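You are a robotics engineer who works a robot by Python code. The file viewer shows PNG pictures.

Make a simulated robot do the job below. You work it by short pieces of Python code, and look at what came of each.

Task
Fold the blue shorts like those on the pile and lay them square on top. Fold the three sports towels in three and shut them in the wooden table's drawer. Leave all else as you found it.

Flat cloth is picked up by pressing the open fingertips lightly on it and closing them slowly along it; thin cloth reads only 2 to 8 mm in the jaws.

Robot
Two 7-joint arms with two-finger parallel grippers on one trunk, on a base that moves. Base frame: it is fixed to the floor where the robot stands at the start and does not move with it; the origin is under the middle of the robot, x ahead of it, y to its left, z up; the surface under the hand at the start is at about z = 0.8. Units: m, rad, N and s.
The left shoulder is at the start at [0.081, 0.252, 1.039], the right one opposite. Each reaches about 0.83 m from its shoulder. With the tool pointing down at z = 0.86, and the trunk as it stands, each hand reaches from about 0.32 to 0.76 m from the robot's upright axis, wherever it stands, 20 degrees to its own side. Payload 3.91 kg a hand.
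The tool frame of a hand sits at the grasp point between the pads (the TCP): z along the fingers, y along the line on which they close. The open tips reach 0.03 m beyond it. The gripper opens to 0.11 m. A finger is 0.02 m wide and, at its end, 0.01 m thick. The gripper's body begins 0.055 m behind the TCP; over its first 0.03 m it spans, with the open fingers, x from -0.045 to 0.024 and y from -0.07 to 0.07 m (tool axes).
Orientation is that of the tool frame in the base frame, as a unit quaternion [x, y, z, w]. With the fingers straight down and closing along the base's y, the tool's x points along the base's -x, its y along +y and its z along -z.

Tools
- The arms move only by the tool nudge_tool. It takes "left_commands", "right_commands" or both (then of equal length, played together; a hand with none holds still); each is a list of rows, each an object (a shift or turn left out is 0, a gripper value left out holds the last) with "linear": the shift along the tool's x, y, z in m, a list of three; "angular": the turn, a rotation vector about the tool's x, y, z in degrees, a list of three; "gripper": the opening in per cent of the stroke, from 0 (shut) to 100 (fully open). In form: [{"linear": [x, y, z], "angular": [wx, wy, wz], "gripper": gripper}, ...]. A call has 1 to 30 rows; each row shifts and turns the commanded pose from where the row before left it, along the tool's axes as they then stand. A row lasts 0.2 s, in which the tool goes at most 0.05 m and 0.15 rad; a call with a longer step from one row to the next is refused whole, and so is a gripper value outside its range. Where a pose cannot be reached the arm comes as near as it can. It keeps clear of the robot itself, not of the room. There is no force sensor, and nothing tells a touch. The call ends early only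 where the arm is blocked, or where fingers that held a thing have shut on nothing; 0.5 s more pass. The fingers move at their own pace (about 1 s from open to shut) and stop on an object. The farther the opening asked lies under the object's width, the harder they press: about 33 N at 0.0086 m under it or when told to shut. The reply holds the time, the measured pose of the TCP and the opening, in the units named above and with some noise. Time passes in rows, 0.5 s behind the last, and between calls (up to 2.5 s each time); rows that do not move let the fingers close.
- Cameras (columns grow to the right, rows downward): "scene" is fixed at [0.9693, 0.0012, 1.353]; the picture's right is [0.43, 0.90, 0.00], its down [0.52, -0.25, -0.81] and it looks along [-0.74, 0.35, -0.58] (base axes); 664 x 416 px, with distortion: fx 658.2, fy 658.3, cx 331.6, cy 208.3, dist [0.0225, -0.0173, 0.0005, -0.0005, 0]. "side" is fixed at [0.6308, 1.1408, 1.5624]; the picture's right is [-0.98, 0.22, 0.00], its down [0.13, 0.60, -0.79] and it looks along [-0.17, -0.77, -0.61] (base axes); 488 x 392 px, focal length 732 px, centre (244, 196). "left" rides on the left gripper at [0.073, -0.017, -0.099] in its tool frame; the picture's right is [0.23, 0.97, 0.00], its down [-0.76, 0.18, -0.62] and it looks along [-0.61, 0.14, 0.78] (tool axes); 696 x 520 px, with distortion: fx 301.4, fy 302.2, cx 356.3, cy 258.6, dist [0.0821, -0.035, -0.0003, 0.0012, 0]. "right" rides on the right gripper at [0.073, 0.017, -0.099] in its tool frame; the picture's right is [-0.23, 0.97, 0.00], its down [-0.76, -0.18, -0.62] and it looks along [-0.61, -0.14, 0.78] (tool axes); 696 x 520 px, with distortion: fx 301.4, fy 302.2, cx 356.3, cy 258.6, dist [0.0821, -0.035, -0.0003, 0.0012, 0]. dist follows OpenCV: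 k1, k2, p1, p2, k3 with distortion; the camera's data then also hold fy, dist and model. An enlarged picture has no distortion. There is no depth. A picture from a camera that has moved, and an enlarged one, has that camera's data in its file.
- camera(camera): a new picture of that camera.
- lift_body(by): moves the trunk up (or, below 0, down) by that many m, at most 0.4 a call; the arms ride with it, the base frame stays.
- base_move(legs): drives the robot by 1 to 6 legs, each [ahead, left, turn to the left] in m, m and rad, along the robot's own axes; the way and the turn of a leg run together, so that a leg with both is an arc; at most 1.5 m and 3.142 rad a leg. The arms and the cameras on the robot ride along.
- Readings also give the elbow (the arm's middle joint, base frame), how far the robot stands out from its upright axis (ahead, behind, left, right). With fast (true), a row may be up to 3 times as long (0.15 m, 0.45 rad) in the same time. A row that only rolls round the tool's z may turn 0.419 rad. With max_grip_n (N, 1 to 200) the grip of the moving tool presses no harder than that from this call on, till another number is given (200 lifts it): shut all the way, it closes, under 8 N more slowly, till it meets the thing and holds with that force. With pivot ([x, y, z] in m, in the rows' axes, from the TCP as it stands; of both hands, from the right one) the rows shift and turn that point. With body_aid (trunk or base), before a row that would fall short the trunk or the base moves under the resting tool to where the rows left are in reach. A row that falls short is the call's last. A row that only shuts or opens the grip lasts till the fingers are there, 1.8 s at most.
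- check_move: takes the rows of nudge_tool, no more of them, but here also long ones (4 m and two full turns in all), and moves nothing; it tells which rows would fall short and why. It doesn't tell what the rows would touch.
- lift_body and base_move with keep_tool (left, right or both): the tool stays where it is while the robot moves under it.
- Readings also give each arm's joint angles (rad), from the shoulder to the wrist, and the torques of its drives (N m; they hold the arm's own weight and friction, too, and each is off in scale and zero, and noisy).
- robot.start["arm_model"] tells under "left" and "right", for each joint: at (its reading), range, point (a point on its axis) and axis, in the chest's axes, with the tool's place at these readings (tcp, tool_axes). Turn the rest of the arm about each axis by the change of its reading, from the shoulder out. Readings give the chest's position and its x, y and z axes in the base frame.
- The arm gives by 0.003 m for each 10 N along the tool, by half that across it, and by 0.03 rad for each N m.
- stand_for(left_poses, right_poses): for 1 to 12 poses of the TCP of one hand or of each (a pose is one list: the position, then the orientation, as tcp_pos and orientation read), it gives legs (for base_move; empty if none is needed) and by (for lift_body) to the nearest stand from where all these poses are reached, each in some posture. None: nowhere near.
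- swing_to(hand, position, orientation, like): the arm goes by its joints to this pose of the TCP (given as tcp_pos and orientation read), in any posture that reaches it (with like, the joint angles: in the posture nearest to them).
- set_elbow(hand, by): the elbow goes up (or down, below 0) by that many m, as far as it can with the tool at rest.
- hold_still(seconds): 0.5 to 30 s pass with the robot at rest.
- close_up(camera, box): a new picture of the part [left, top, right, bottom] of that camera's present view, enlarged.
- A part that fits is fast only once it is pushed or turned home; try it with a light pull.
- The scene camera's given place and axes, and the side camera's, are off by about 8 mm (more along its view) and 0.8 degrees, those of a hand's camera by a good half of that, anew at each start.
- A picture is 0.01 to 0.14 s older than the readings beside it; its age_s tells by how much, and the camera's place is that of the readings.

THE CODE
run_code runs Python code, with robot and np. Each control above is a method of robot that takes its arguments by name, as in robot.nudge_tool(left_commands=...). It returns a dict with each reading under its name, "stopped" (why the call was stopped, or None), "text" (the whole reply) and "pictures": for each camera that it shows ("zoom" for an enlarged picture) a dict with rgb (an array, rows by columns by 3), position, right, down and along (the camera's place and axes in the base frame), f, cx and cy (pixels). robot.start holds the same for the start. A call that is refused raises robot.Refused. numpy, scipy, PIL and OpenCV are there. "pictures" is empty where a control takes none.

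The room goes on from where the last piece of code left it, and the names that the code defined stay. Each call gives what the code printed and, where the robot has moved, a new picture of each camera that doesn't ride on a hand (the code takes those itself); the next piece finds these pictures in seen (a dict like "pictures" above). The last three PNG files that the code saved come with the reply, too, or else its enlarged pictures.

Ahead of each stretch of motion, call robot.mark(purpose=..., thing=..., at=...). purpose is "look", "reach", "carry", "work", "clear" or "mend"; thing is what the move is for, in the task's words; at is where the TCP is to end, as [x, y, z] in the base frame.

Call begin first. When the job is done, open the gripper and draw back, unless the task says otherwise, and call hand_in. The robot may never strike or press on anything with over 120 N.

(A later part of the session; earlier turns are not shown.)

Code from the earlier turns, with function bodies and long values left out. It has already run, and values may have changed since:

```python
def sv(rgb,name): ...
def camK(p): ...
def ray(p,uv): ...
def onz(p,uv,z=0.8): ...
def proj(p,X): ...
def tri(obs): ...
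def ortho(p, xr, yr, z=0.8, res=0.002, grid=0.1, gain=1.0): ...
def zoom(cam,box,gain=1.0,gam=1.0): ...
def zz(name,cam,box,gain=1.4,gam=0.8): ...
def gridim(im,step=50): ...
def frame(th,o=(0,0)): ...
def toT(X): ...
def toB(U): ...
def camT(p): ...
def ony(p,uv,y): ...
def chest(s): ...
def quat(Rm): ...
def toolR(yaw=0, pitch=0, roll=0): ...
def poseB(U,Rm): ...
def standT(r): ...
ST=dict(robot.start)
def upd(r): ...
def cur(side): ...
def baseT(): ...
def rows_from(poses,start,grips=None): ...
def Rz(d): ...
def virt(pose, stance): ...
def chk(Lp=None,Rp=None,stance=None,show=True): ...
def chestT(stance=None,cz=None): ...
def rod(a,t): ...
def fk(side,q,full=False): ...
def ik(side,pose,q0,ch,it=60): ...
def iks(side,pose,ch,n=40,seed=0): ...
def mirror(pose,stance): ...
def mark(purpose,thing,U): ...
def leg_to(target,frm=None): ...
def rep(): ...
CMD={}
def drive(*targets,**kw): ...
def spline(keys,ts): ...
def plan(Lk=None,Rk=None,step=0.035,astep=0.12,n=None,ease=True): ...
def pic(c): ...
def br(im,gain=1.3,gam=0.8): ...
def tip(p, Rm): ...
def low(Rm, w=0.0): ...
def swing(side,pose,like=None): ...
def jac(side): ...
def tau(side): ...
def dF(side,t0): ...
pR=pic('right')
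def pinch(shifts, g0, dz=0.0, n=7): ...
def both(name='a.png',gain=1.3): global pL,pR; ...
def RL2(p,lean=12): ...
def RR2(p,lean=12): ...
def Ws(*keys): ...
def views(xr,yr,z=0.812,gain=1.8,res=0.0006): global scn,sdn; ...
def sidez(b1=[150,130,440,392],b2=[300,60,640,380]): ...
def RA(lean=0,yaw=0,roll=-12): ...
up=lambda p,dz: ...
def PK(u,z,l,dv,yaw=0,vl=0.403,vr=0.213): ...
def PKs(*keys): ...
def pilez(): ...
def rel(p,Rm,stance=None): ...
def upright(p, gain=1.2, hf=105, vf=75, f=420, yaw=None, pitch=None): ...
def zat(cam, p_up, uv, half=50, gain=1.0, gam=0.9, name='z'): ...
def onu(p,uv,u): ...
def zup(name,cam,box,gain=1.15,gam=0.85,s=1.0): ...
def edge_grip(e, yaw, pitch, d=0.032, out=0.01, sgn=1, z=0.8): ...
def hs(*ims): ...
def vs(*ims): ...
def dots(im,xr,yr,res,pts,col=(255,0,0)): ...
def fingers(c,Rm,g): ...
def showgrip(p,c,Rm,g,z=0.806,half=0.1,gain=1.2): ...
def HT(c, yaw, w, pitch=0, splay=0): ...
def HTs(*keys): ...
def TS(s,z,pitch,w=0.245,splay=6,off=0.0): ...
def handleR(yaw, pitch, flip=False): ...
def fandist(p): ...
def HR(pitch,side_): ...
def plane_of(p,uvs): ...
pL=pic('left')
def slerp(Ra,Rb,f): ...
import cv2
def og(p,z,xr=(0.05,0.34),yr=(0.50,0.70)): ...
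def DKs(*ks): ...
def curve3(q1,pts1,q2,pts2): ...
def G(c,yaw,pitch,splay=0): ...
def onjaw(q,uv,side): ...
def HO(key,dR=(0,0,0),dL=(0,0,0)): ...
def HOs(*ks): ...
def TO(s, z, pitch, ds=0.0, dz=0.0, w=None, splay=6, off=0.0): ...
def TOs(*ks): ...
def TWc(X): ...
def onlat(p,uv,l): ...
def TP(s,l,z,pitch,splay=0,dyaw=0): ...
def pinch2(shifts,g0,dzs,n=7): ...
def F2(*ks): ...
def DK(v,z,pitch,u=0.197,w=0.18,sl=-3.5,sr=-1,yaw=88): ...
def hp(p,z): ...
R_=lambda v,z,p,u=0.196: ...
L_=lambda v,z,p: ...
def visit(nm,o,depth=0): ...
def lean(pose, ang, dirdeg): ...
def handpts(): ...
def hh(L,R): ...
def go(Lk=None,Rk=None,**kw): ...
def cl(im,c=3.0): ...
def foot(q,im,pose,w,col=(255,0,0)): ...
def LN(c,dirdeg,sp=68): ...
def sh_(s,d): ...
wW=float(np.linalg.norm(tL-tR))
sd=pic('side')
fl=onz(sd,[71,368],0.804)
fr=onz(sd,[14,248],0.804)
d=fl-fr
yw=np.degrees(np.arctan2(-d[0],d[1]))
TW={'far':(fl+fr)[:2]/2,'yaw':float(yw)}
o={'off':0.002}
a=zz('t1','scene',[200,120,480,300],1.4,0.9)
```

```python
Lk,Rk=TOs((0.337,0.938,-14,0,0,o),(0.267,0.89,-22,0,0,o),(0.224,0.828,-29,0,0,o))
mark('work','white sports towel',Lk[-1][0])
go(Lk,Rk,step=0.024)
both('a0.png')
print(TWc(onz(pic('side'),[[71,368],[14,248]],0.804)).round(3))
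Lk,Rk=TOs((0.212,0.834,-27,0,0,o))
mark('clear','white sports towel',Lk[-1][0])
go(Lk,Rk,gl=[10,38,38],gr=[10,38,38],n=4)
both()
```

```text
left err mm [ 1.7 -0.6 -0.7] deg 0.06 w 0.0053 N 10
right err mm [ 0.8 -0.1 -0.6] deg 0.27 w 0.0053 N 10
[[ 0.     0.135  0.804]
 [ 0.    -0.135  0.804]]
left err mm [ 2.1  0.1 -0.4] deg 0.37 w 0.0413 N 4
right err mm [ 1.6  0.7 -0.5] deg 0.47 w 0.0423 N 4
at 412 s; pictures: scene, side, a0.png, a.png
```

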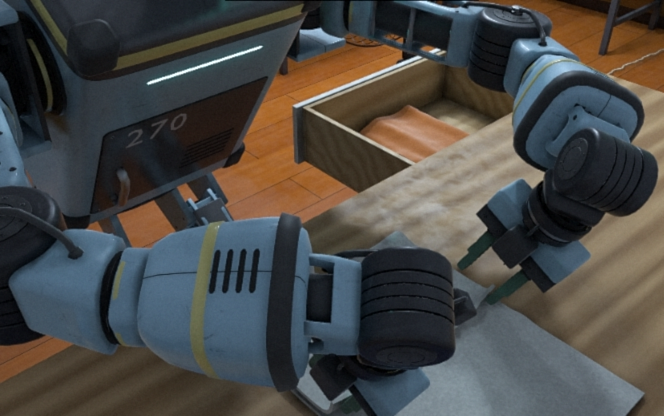

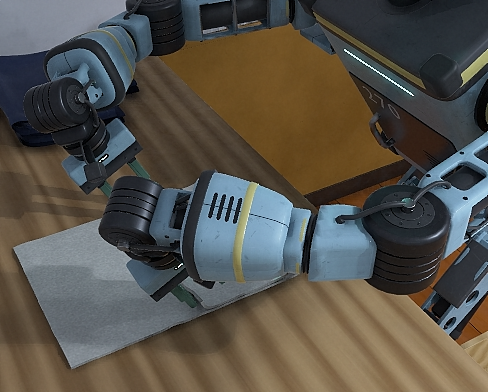

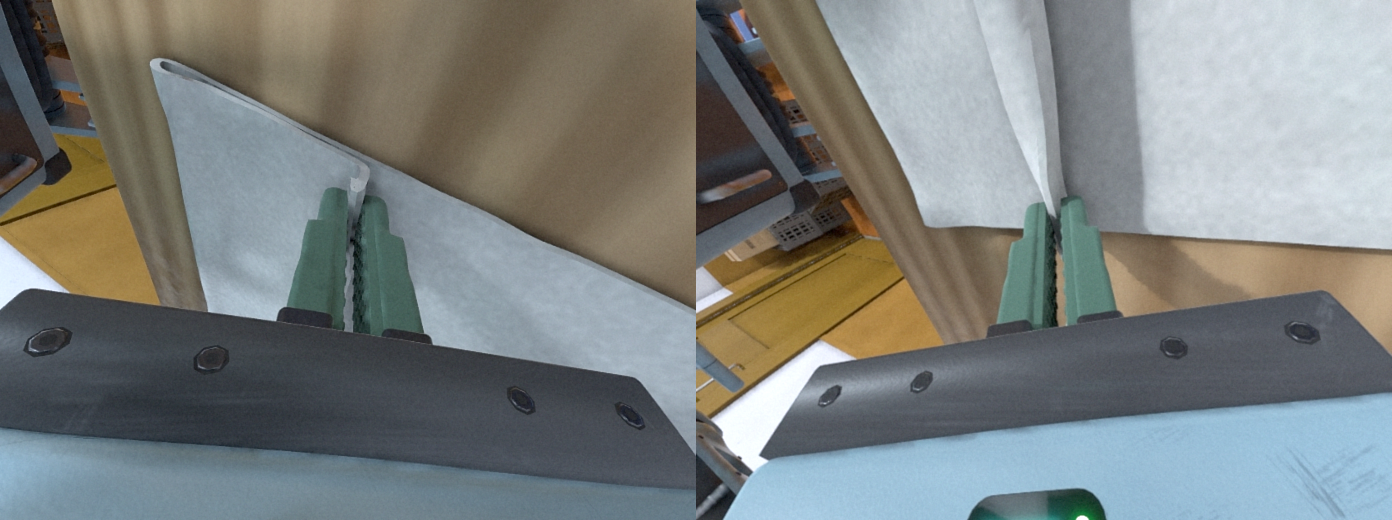

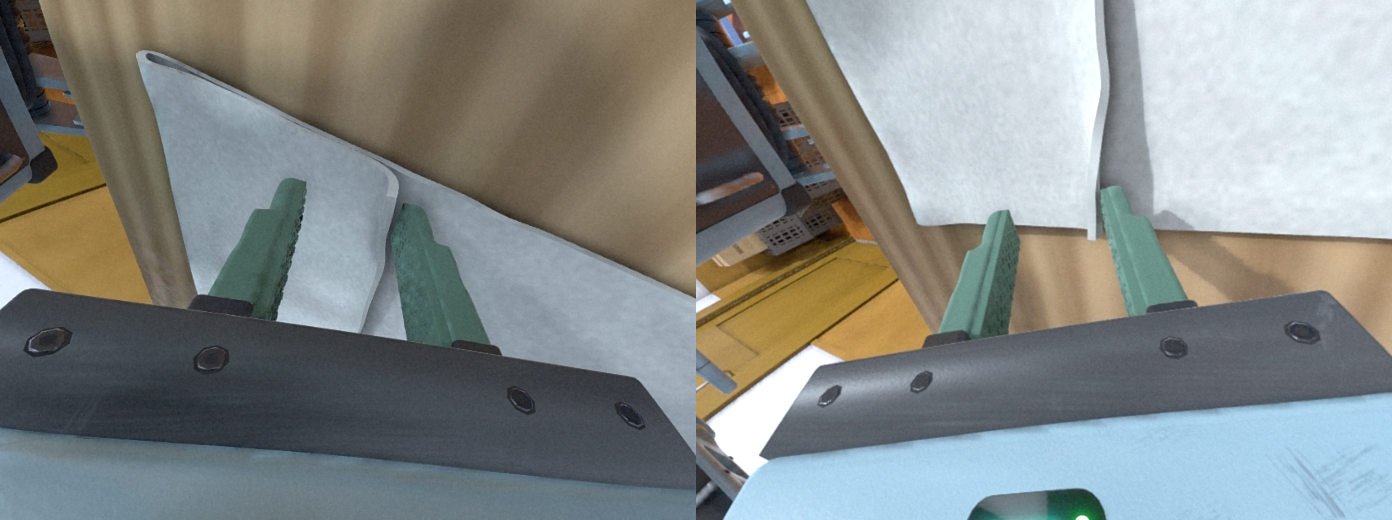

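```python
Lk,Rk=TOs((0.188,0.848,-21,0,0,o),(0.155,0.868,-13,0,0,o),(0.128,0.885,-6,0,0,{'w':0.232,'splay':0}))
go(Lk,Rk,gl=38,gr=38,step=0.025)
mark('reach','white sports towel',TP(0.011,0.116,0.804,-6)[0])
b=baseT(); drive((b[0]+0.115,b[1],b[2])); rep(); both()
sv(ortho(pic('side'),(0.40,0.88),(-0.06,0.32),z=0.807,res=0.0007,grid=0.025,gain=1.3),'o.png')
```

```text
left err mm [ 1.7 -0.7 -0.2] deg 0.2 w 0.0413 N 4
right err mm [ 1.3  0.3 -0.3] deg 0.26 w 0.0423 N 4
left [0.8219 0.2414 0.9131] z [-0.11  0.   -0.99] y [ 0.99 -0.   -0.11] w 0.0413 q [ 2.25  0.22 -1.55  0.95  1.69 -1.74 -0.84] elb [0.59 0.42 1.07]
right [0.8214 0.0104 0.9141] z [-0.11 -0.   -0.99] y [ 0.99  0.   -0.11] w 0.0423 q [ 2.25  0.24 -1.56  0.97 -1.44  1.74 -0.82] elb [ 0.6  -0.17  1.08]
base [0.187 0.126 0.074] chest [0.25  0.126 1.054] t 414.8 stopped None
at 415 s; pictures: scene, side, a.png, o.png
```

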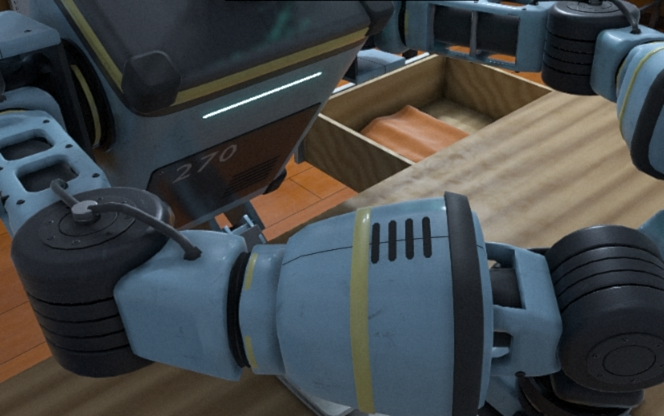

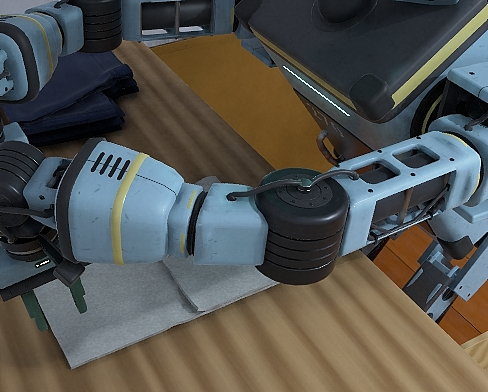

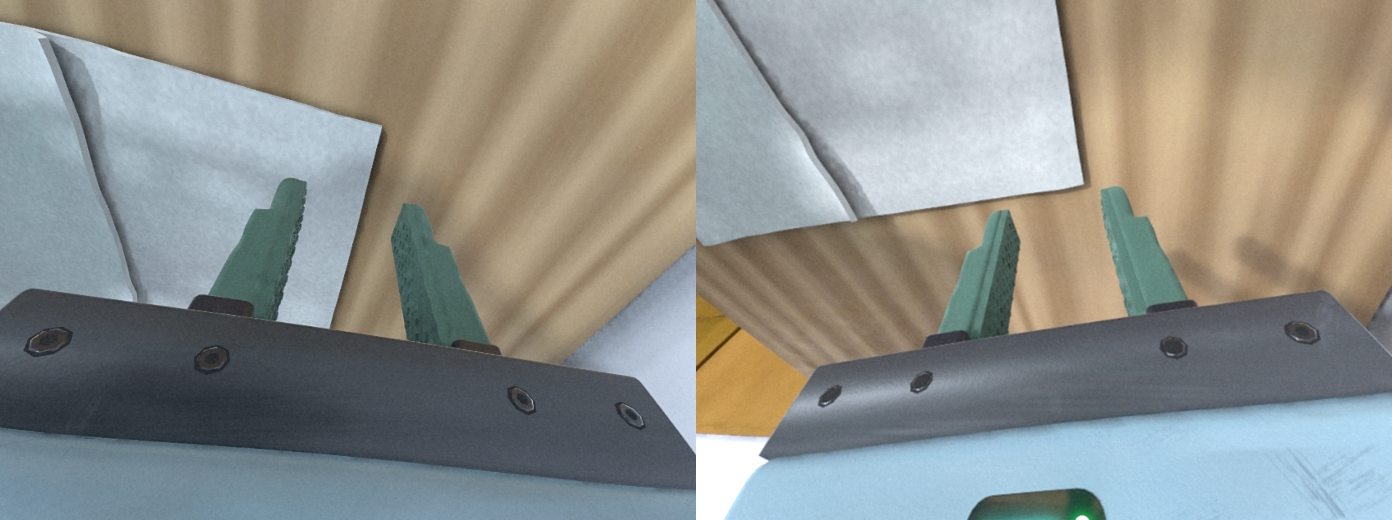

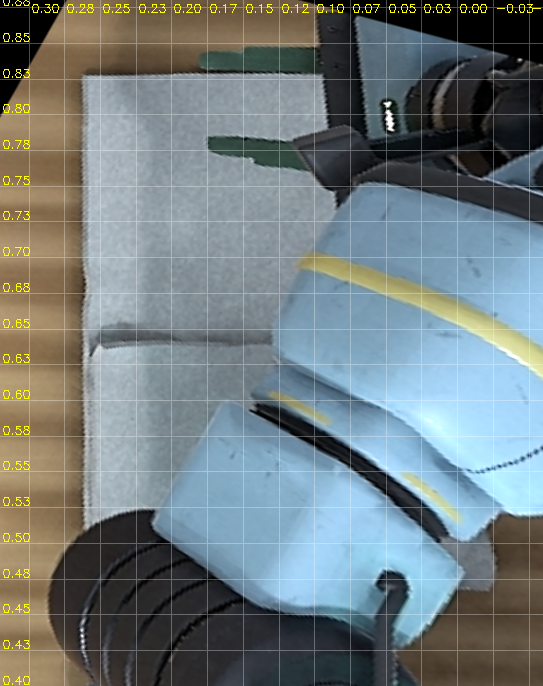

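```python
eL=TWc(onz(pL,[[383,126],[368,185],[347,265]],0.804)); eR=TWc(onz(pR,[[1084-696,185],[1076-696,120],[1057-696,0]],0.804)); print(eL.round(4),eR.round(4))
sL=float(eL[:2,0].mean()); sR=float(eR[:2,0].mean()); lL=eL[0,1]-0.02; lR=eR[0,1]+0.02
gL=TP(sL+0.010,lL,0.8055,-6); gR=TP(sR+0.012,lR,0.8035,-6)
t0={s:tau(s) for s in ('left','right')}
go([up(gL,0.025),gL],[up(gR,0.025),gR],step=0.022)
print([dF(s,t0[s]).round(1) for s in t0]); both('a0.png')
ax=Rz(TW['yaw'])@np.array([1.,0,0])
pinch2({'left':-0.017*ax,'right':-0.017*ax},38,{'left':-0.0005,'right':-0.001})
both()
```

```text
[[0.0041 0.1396 0.804 ]
 [0.0034 0.0986 0.804 ]
 [0.0026 0.0206 0.804 ]] [[-0.0011 -0.1402  0.804 ]
 [-0.003  -0.0956  0.804 ]
 [-0.0032 -0.0384  0.804 ]]
left err mm [-0.1  0.4  1.6] deg 0.15 w 0.0413 N 4
right err mm [-0.9  0.2  0.4] deg 0.38 w 0.0423 N 4
[array([0.8, 0.3, 2.2]), array([ 0.3, -0.7,  1.3])]
left err mm [-0.7  0.   1.7] w 0.0053 None
right err mm [-1.2 -0.1  1.2] w 0.0053 None
at 419 s; pictures: scene, side, a0.png, a.png
```

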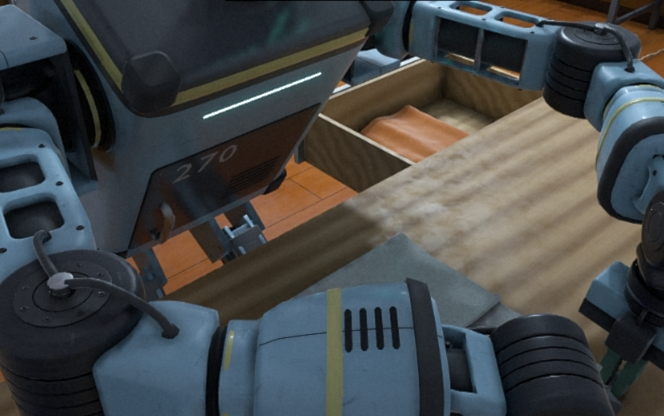

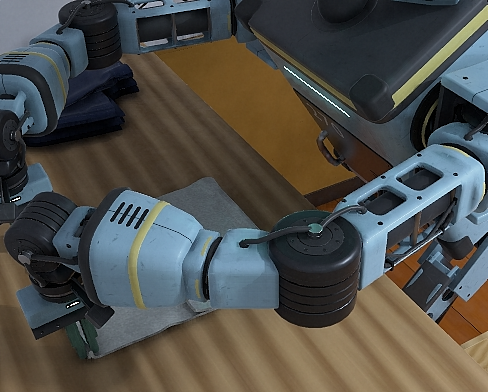

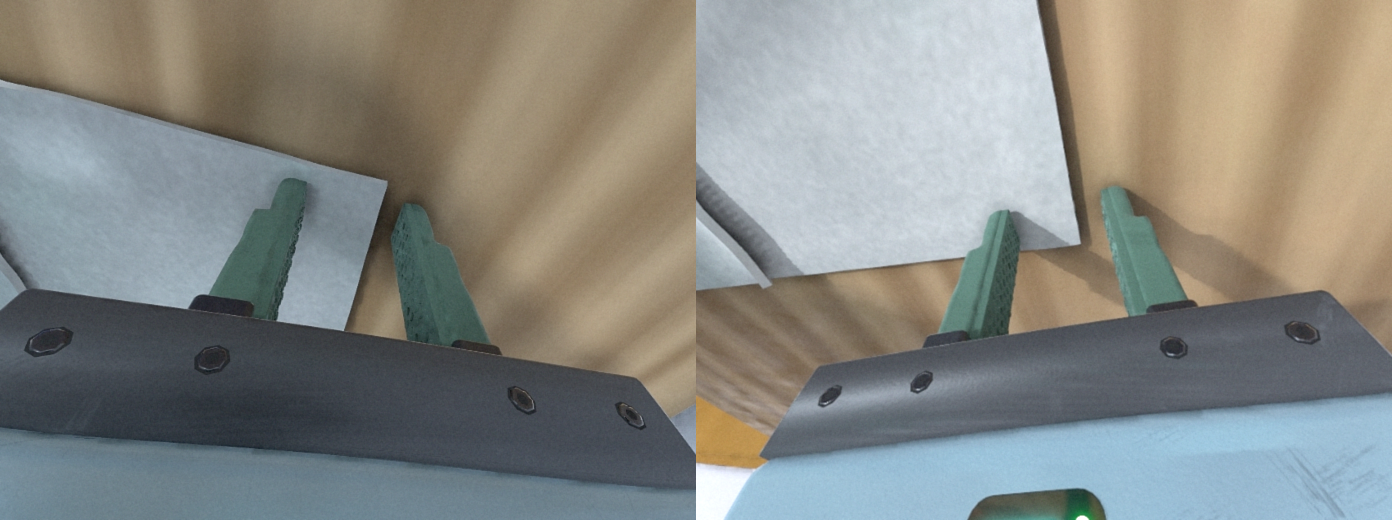

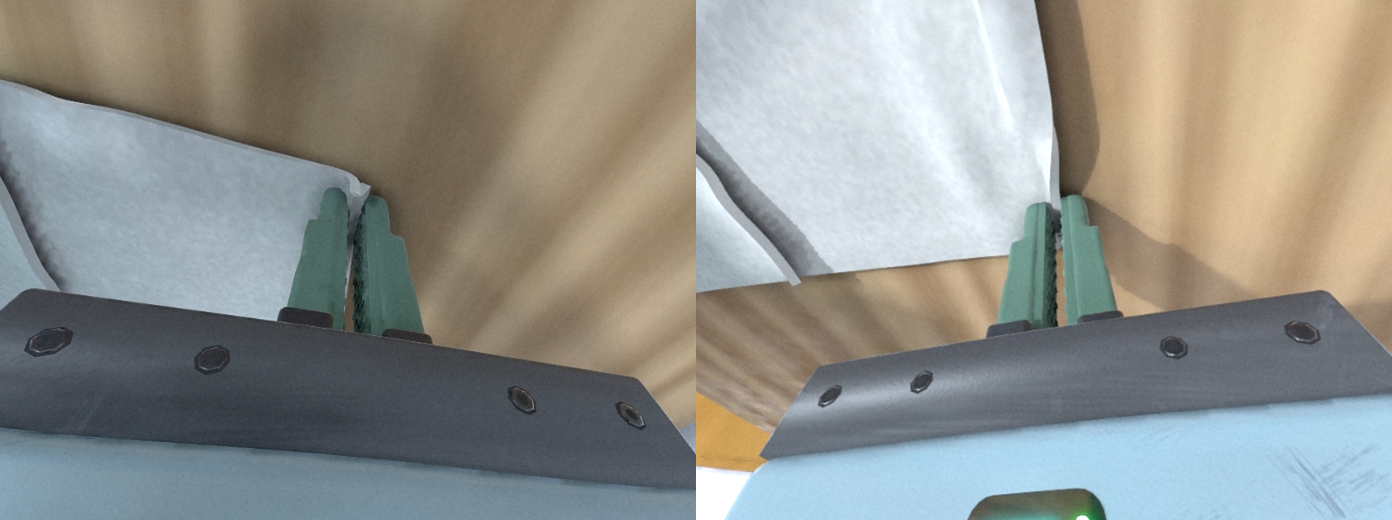

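```python
lL-=0.002; lR+=0.002
mark('work','white sports towel',TP(0.325,lL,0.838,36)[0])
b=baseT(); st=(b[0]-0.148*ax[0],b[1]-0.148*ax[1],b[2])
go(*F2((0.045,0.86,2,1),(0.078,0.90,10,2),(0.112,0.918,18,2)),step=0.025)
drive(st); rep(); both()
print(TWc([cur(s)[0]+0.03*cur(s)[1][:,2] for s in ('left','right')]).round(3))
```

```text
left err mm [-0.9  0.1  0.5] deg 0.22 w 0.0053 N 7
right err mm [-1.7 -0.2  0.3] deg 0.11 w 0.0035 N 7
left [0.5538 0.2446 0.9473] z [ 0.31 -0.03 -0.95] y [0.95 0.   0.31] w 0.0053 q [ 2.33  0.6  -1.52  1.94  1.46 -1.55 -0.24] elb [0.4  0.54 1.1 ]
right [0.5532 0.0066 0.9467] z [ 0.31  0.04 -0.95] y [ 0.95 -0.    0.31] w 0.0035 q [ 2.33  0.62 -1.52  1.96 -1.68  1.55 -0.22] elb [ 0.4  -0.29  1.1 ]
base [0.038 0.125 0.361] chest [0.098 0.125 1.055] t 422.3 stopped None
[[ 0.264  0.119  0.919]
 [ 0.264 -0.117  0.918]]
at 422 s; pictures: scene, side, a.png
```

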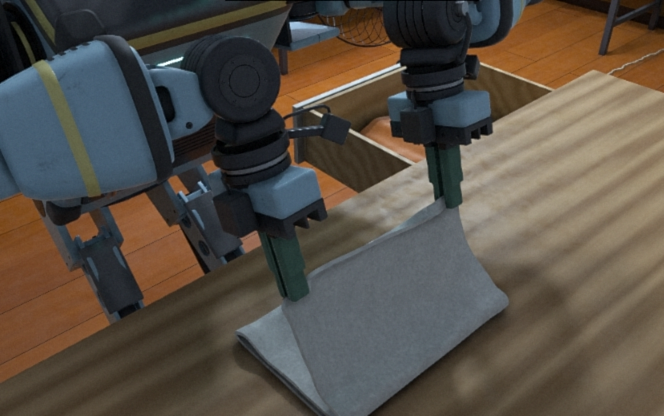

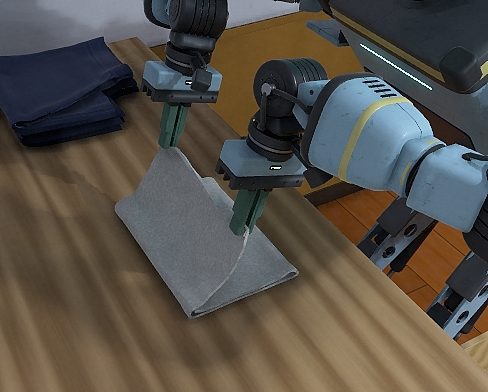

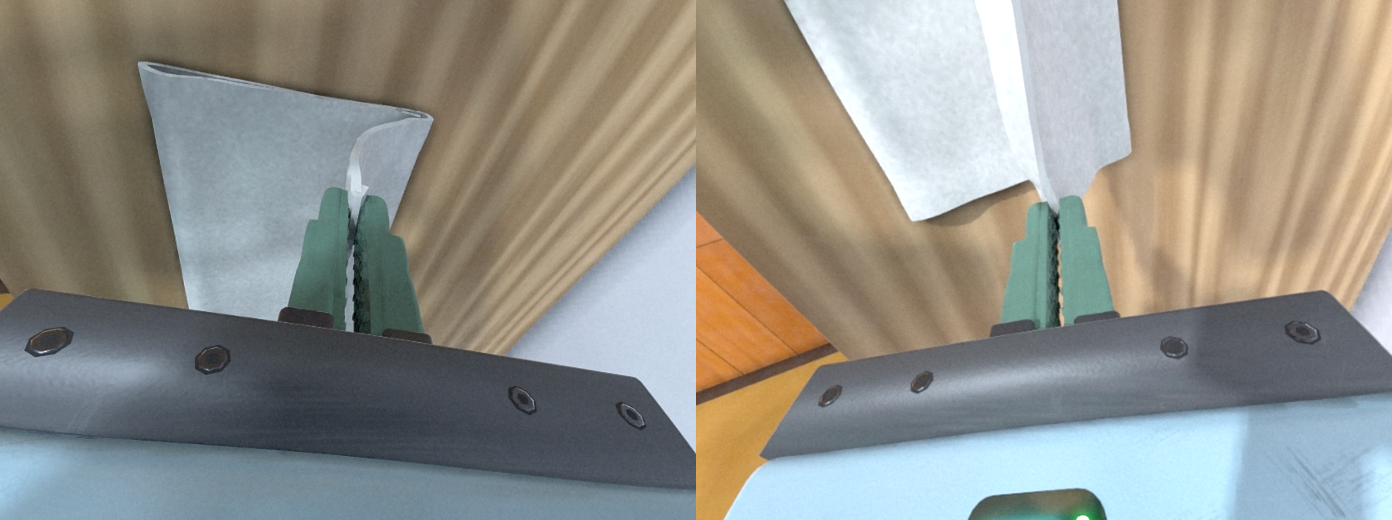

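```python
print('L',TWc(onz(pL,[[139,64],[188,308],[433,118],[393,228]],0.81)).round(3).tolist())
print('R',TWc(onz(pR,[[912-696,221],[783-696,0],[1131-696,153],[1118-696,0]],0.81)).round(3).tolist())
Lk=[TP(0.298,lL,0.88,28,-2),TP(0.329,lL,0.835,36,-2)]; Rk=[TP(0.301,lR,0.88,28,2),TP(0.333,lR,0.835,36,2)]
go(Lk,Rk,step=0.022)
both()
a=zz('t1','side',[100,140,330,330],1.3,0.9); sv(a,'z1.png')
```

```text
L [[0.362, 0.138, 0.81], [0.362, -0.072, 0.81], [0.168, 0.138, 0.81], [0.166, 0.03, 0.81]]
R [[0.352, -0.139, 0.81], [0.352, -0.007, 0.81], [0.164, -0.145, 0.81], [0.167, -0.045, 0.81]]
left err mm [ 0.1  0.1 -0.2] deg 0.39 w 0.0053 N 6
right err mm [ 0.7 -0.   0.7] deg 0.35 w 0.0035 N 6
at 425 s; pictures: scene, side, a.png, z1.png
```

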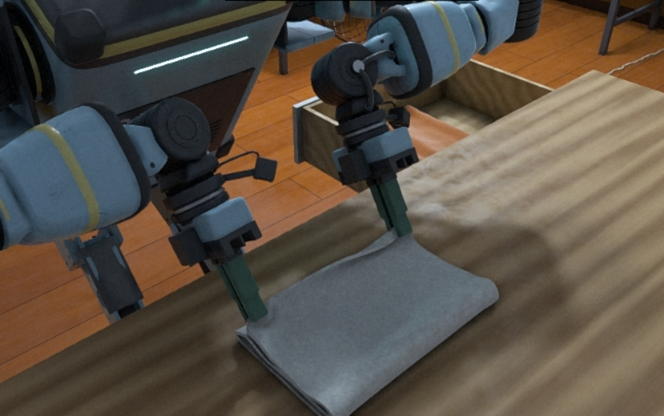

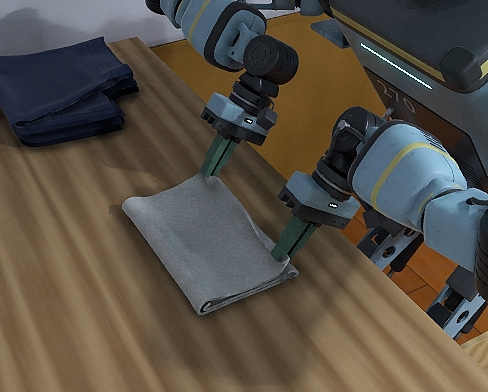

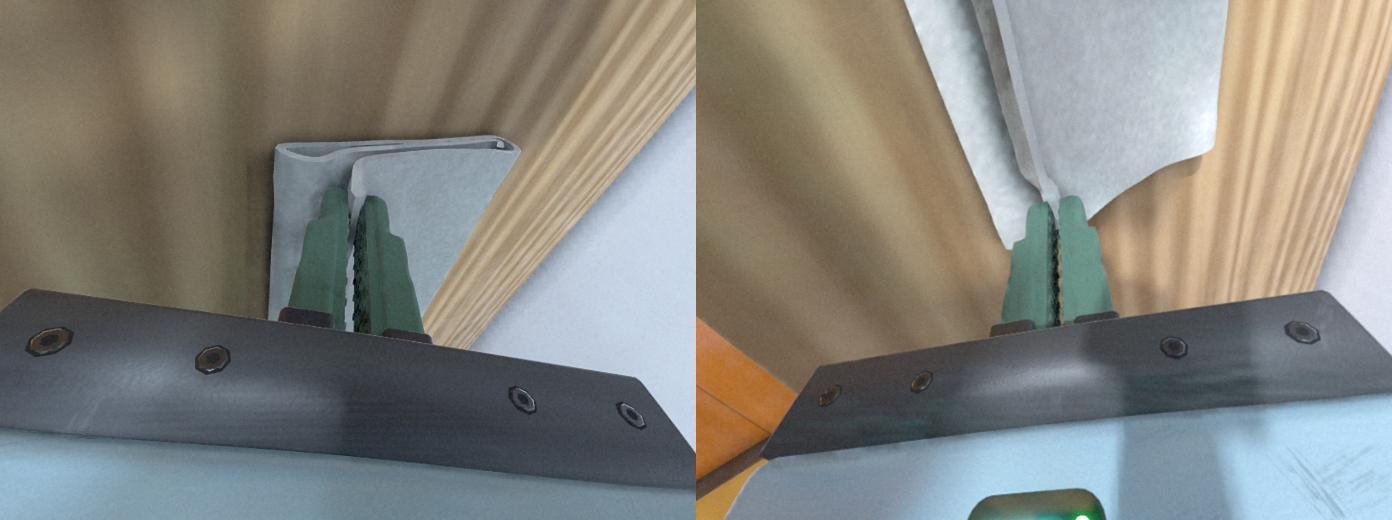

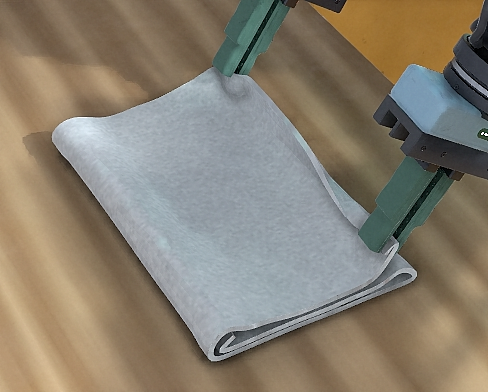

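```python
hv=HT(*TS(0.352,0.885,9,0.18,0))
mark('clear','white sports towel',hv[0][0])
go([TP(0.336,lL,0.843,34,-2)],[TP(0.34,lR,0.843,34,2)],gl=[10,36,36],gr=[10,36,36],n=3)
Lk,Rk=F2((0.356,0.862,26,2))
go(Lk+[hv[0]],Rk+[hv[1]],gl=[36,40,50],gr=[36,40,50],step=0.022)
both(); views((0.40,0.72),(-0.07,0.32),z=0.815,gain=1.3,res=0.0006)
a=zz('t1','scene',[220,220,520,416],1.5,0.9); sv(a,'z1.png')
```

```text
left err mm [-0.1  0.5 -0.6] deg 0.26 w 0.0395 N 3
right err mm [-0.2 -0.2  0.3] deg 0.28 w 0.0395 N 3
left err mm [-0.1  0.5  0.6] deg 0.19 w 0.0556 N 5
right err mm [0.5 0.5 0.8] deg 0.3 w 0.0546 N 5
at 427 s; pictures: scene, side, a.png, o.png, z1.png
```

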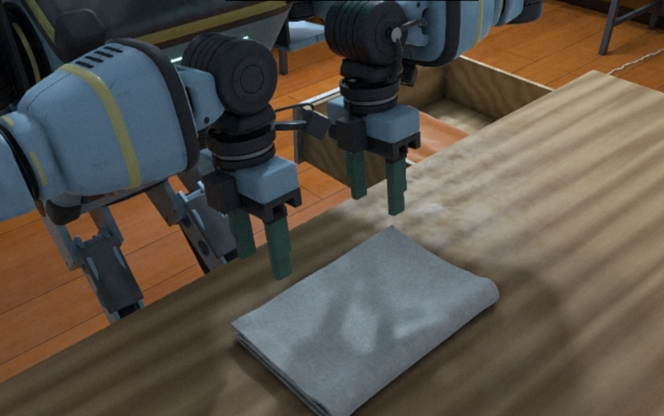

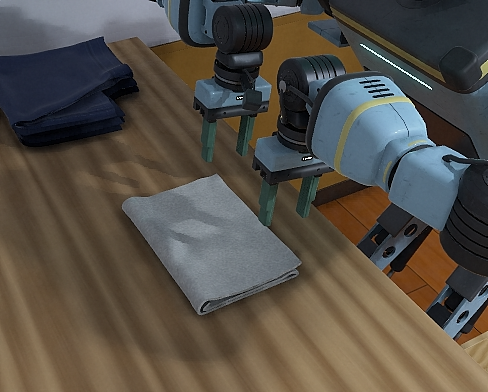

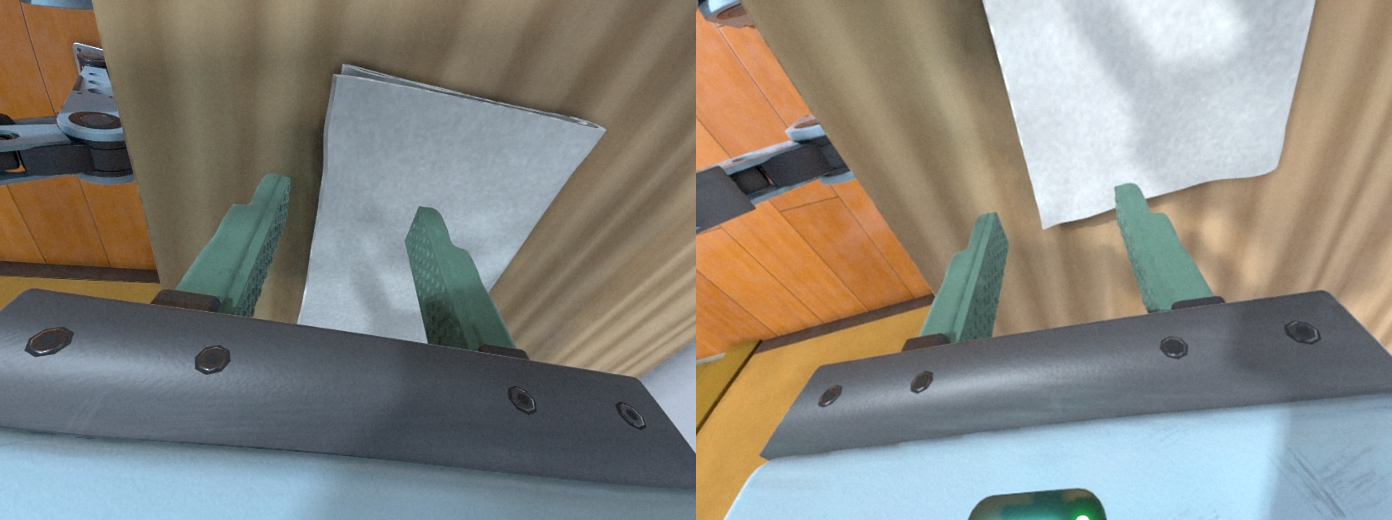

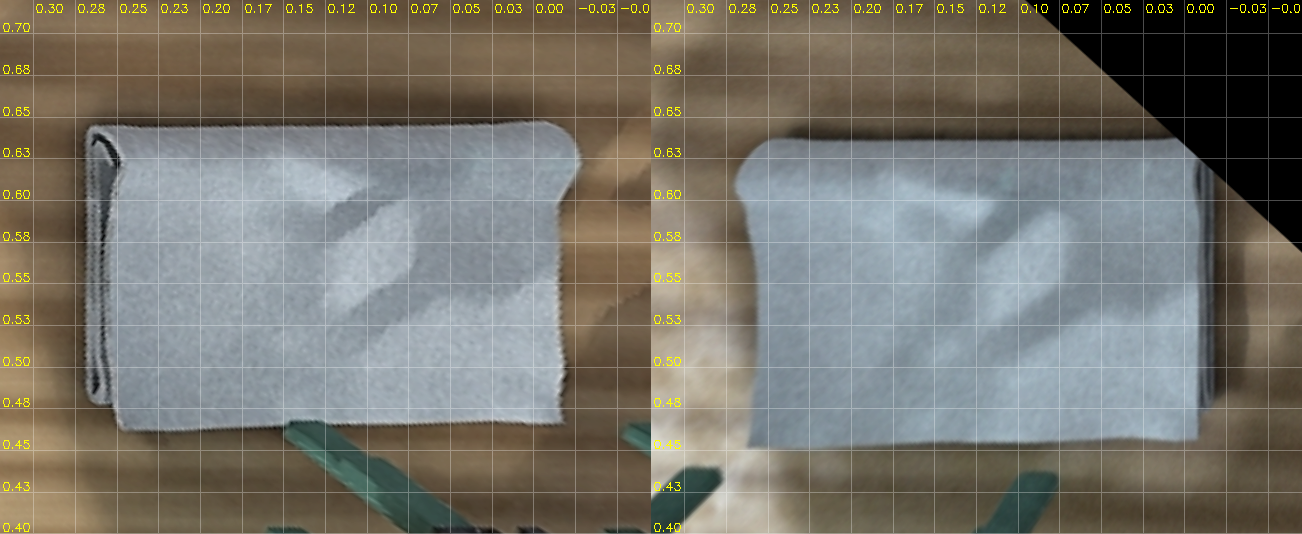

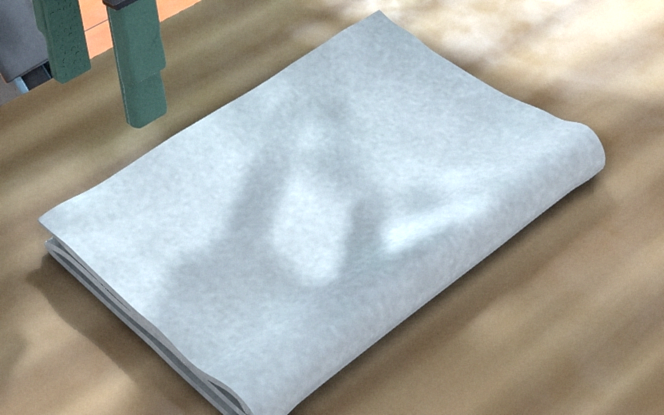

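```python
eL=TWc(onz(pL,[[333,75],[322,170],[308,270],[343,65]],0.818)); eR=TWc(onz(pR,[[1043-696,229],[1014-696,120],[984-696,0]],0.818)); print(eL.round(4),eR.round(4))
sL=float(eL[1,0]); sR=float(eR[1,0]); lc=(eL[3,1]+eR[0,1])/2; print(sL,sR,lc)
sm=(sL+sR)/2
gL=TP(sm-0.0195,lc+0.09,0.808,9); gR=TP(sm-0.0195,lc-0.09,0.8065,9)
mark('reach','white sports towel',gL[0])
t0={s:tau(s) for s in ('left','right')}
go([up(gL,0.025),gL],[up(gR,0.025),gR],gl=56,gr=56,step=0.022)
print([dF(s,t0[s]).round(1) for s in t0]); both('a0.png')
pinch2({'left':0.024*ax+[0,0,0.0005],'right':0.024*ax+[0,0,-0.0005]},56,{'left':0.0,'right':-0.001},n=8)
both()
a=zz('g1','side',[170,150,340,320],1.3,0.9); b=zz('g2','scene',[210,190,470,400],1.4,0.9); sv(np.hstack([a,b[:392]]),'z1.png')
```

```text
[[ 0.3648  0.1339  0.818 ]
 [ 0.3625  0.0802  0.818 ]
 [ 0.3603 -0.0096  0.818 ]
 [ 0.3604  0.1394  0.818 ]] [[ 0.3595 -0.1373  0.818 ]
 [ 0.3578 -0.0591  0.818 ]
 [ 0.3558 -0.0058  0.818 ]]
0.36252181608921463 0.3578116180245932 0.0010441337845740334
left err mm [-0.6  0.1  0.8] deg 0.18 w 0.0616 N 4
right err mm [-0.6  0.5  0.9] deg 0.47 w 0.0619 N 4
[array([3.1, 0.7, 1.6]), array([ 3.6,  1.7, -1.9])]
left err mm [-2.3 -0.1  3.2] w 0.0073 None
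right err mm [-1.8  1.2  5. ] w 0.0077 None
at 431 s; pictures: scene, side, a0.png, a.png, z1.png
```

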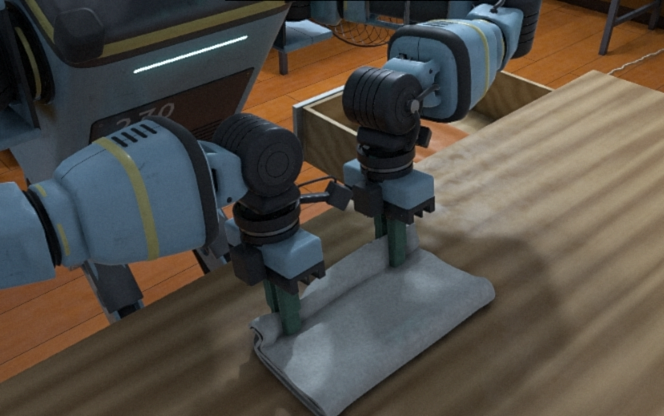

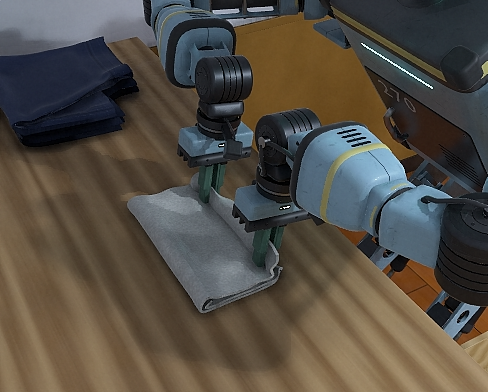

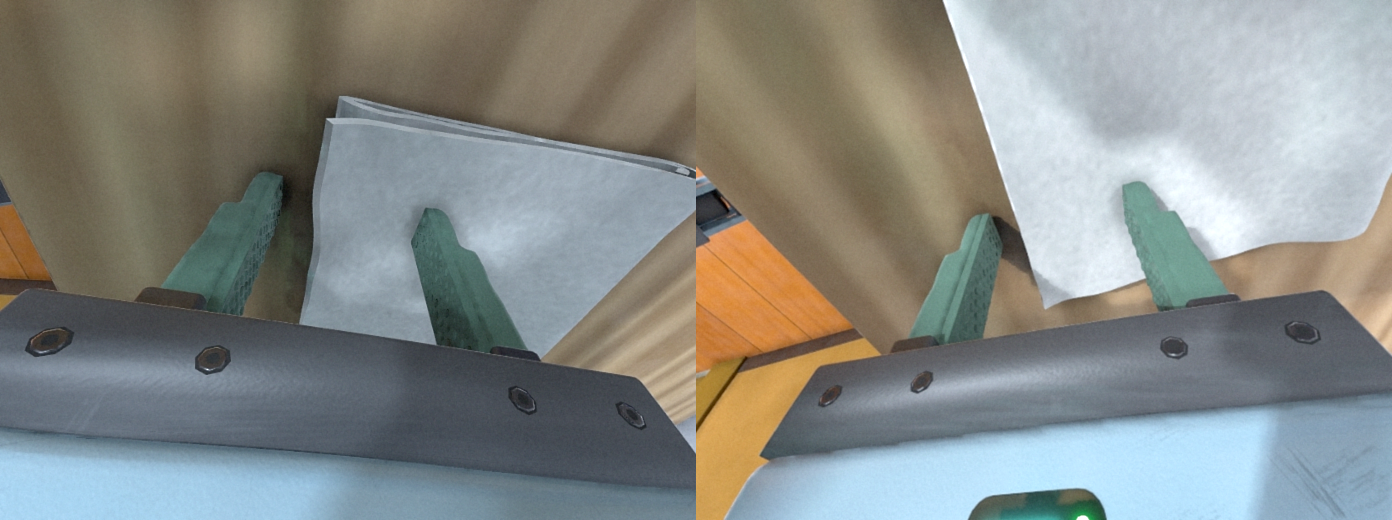

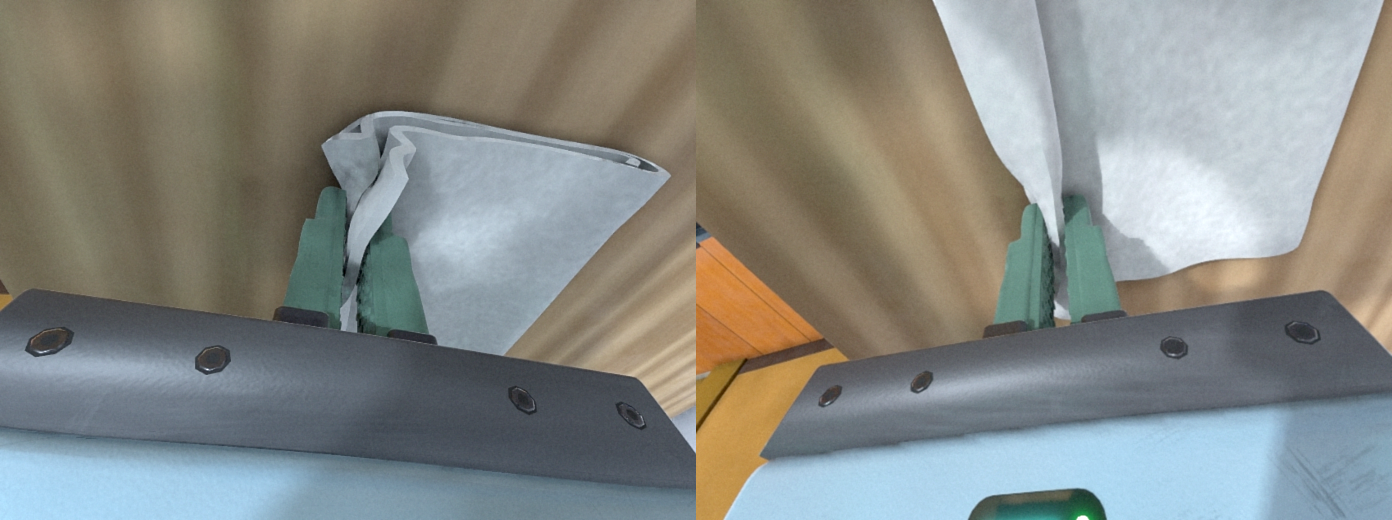

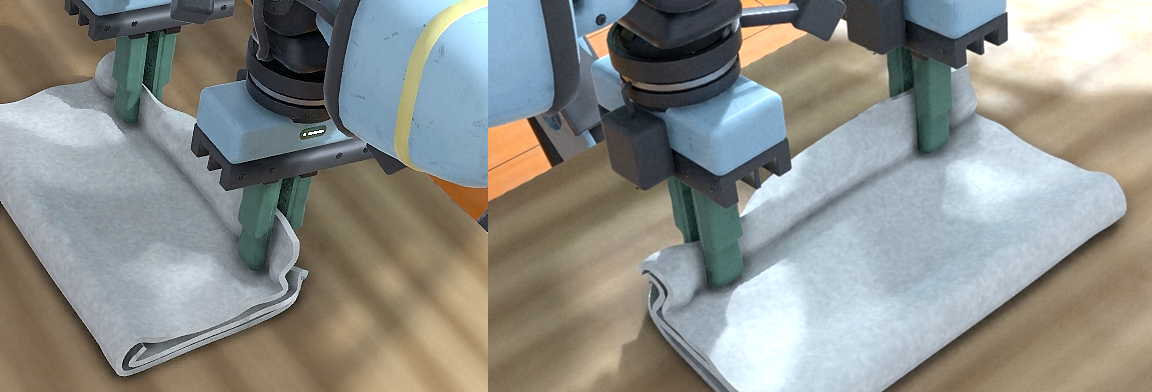

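```python
cL,cR=CMD['left'],CMD['right']
ctr=(cL[0]+0.03*cL[1][:,2]+cR[0]+0.03*cR[1][:,2])/2; print(ctr)
yg=TW['yaw']; b=baseT()
mark('carry','white sports towel',[0.196,0.62,0.75])
go(*HTs((ctr+0.008*ax+[0,0,0.04],yg,0.18,9,0),(ctr+0.035*ax+[0,0,0.10],yg,0.18,10,0)),step=0.026)
print(ST['left_width'],ST['right_width']); both()
a=zz('g1','side',[130,100,340,320],1.3,0.9); b_=zz('g2','scene',[210,120,490,400],1.4,0.9); sv(np.hstack([a,b_[:392]]),'z1.png')
```

```text
[0.5098823  0.12611487 0.80675   ]
left err mm [-0.2  0.1 -0.7] deg 0.12 w 0.0066 N 5
right err mm [0.4 0.9 0.1] deg 0.32 w 0.0073 N 5
0.0066 0.0073
at 433 s; pictures: scene, side, a.png, z1.png
```

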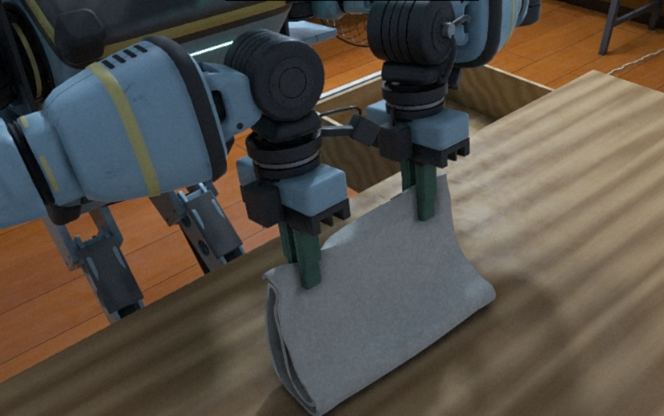

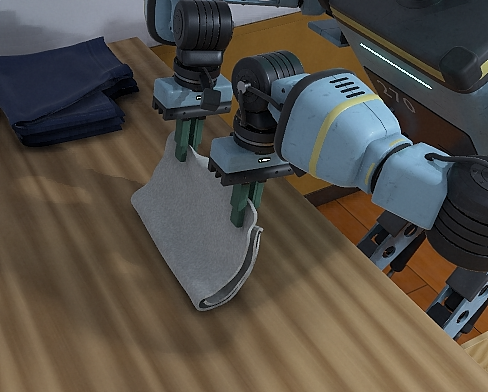

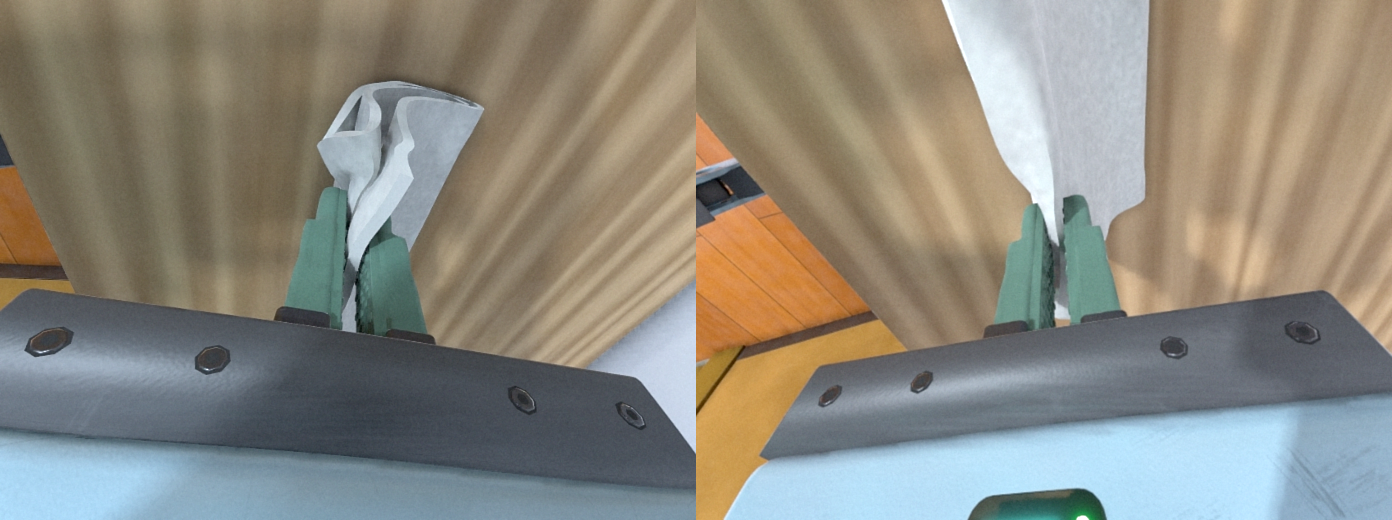

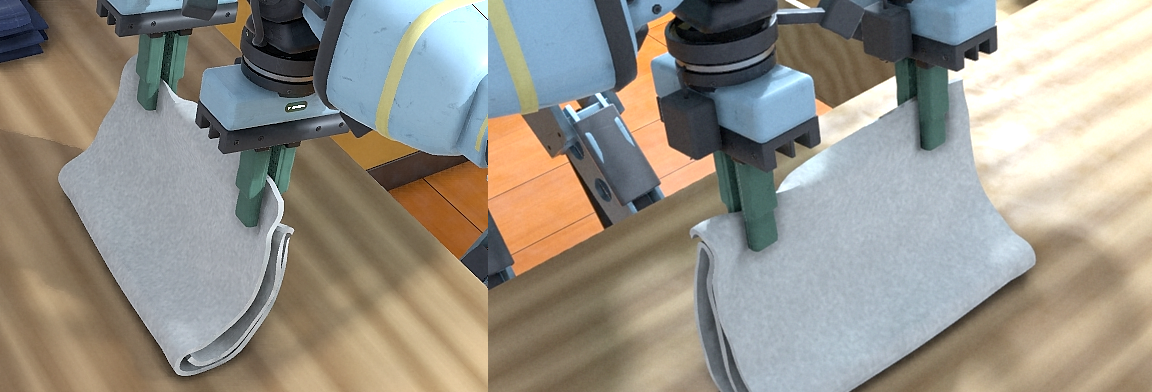

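```python
go(*HTs((ctr+0.075*ax+[0,-0.01,0.165],yg,0.18,12,0),([b[0]+0.555,b[1]-0.06,1.01],0,0.18,14,0)),step=0.026)
sc,sd=pic('scene'),pic('side'); print(ST['left_width'],ST['right_width'])
sv(np.hstack([cv2.resize(sd['rgb'].astype(np.uint8),(518,416)),np.clip(sc['rgb']*1.3,0,255).astype(np.uint8)]),'z1.png')
assert min(ST['left_width'],ST['right_width'])>0.0055
drive((0.132,0.195,90)); rep(); both()
```

```text
left err mm [-0.   0.4 -0.5] deg 0.21 w 0.0066 N 6
right err mm [0.3 0.8 0.1] deg 0.21 w 0.0073 N 6
0.0066 0.0073
left [0.0846 0.7446 1.0385] z [-0.01  0.24 -0.97] y [-0.02  0.97  0.24] w 0.0066 q [ 2.41  0.24 -1.38  1.48  1.57 -1.76 -0.34] elb [-0.19  0.58  1.14]
right [0.2636 0.7493 1.039 ] z [-0.01  0.24 -0.97] y [-0.03  0.97  0.24] w 0.007 q [ 2.41  0.58 -1.38  1.69 -1.54  1.77 -0.45] elb [0.53 0.57 1.13]
base [ 0.125  0.198 91.805] chest [0.126 0.258 1.056] t 439.8 stopped None
at 440 s; pictures: scene, side, z1.png, a.png
```

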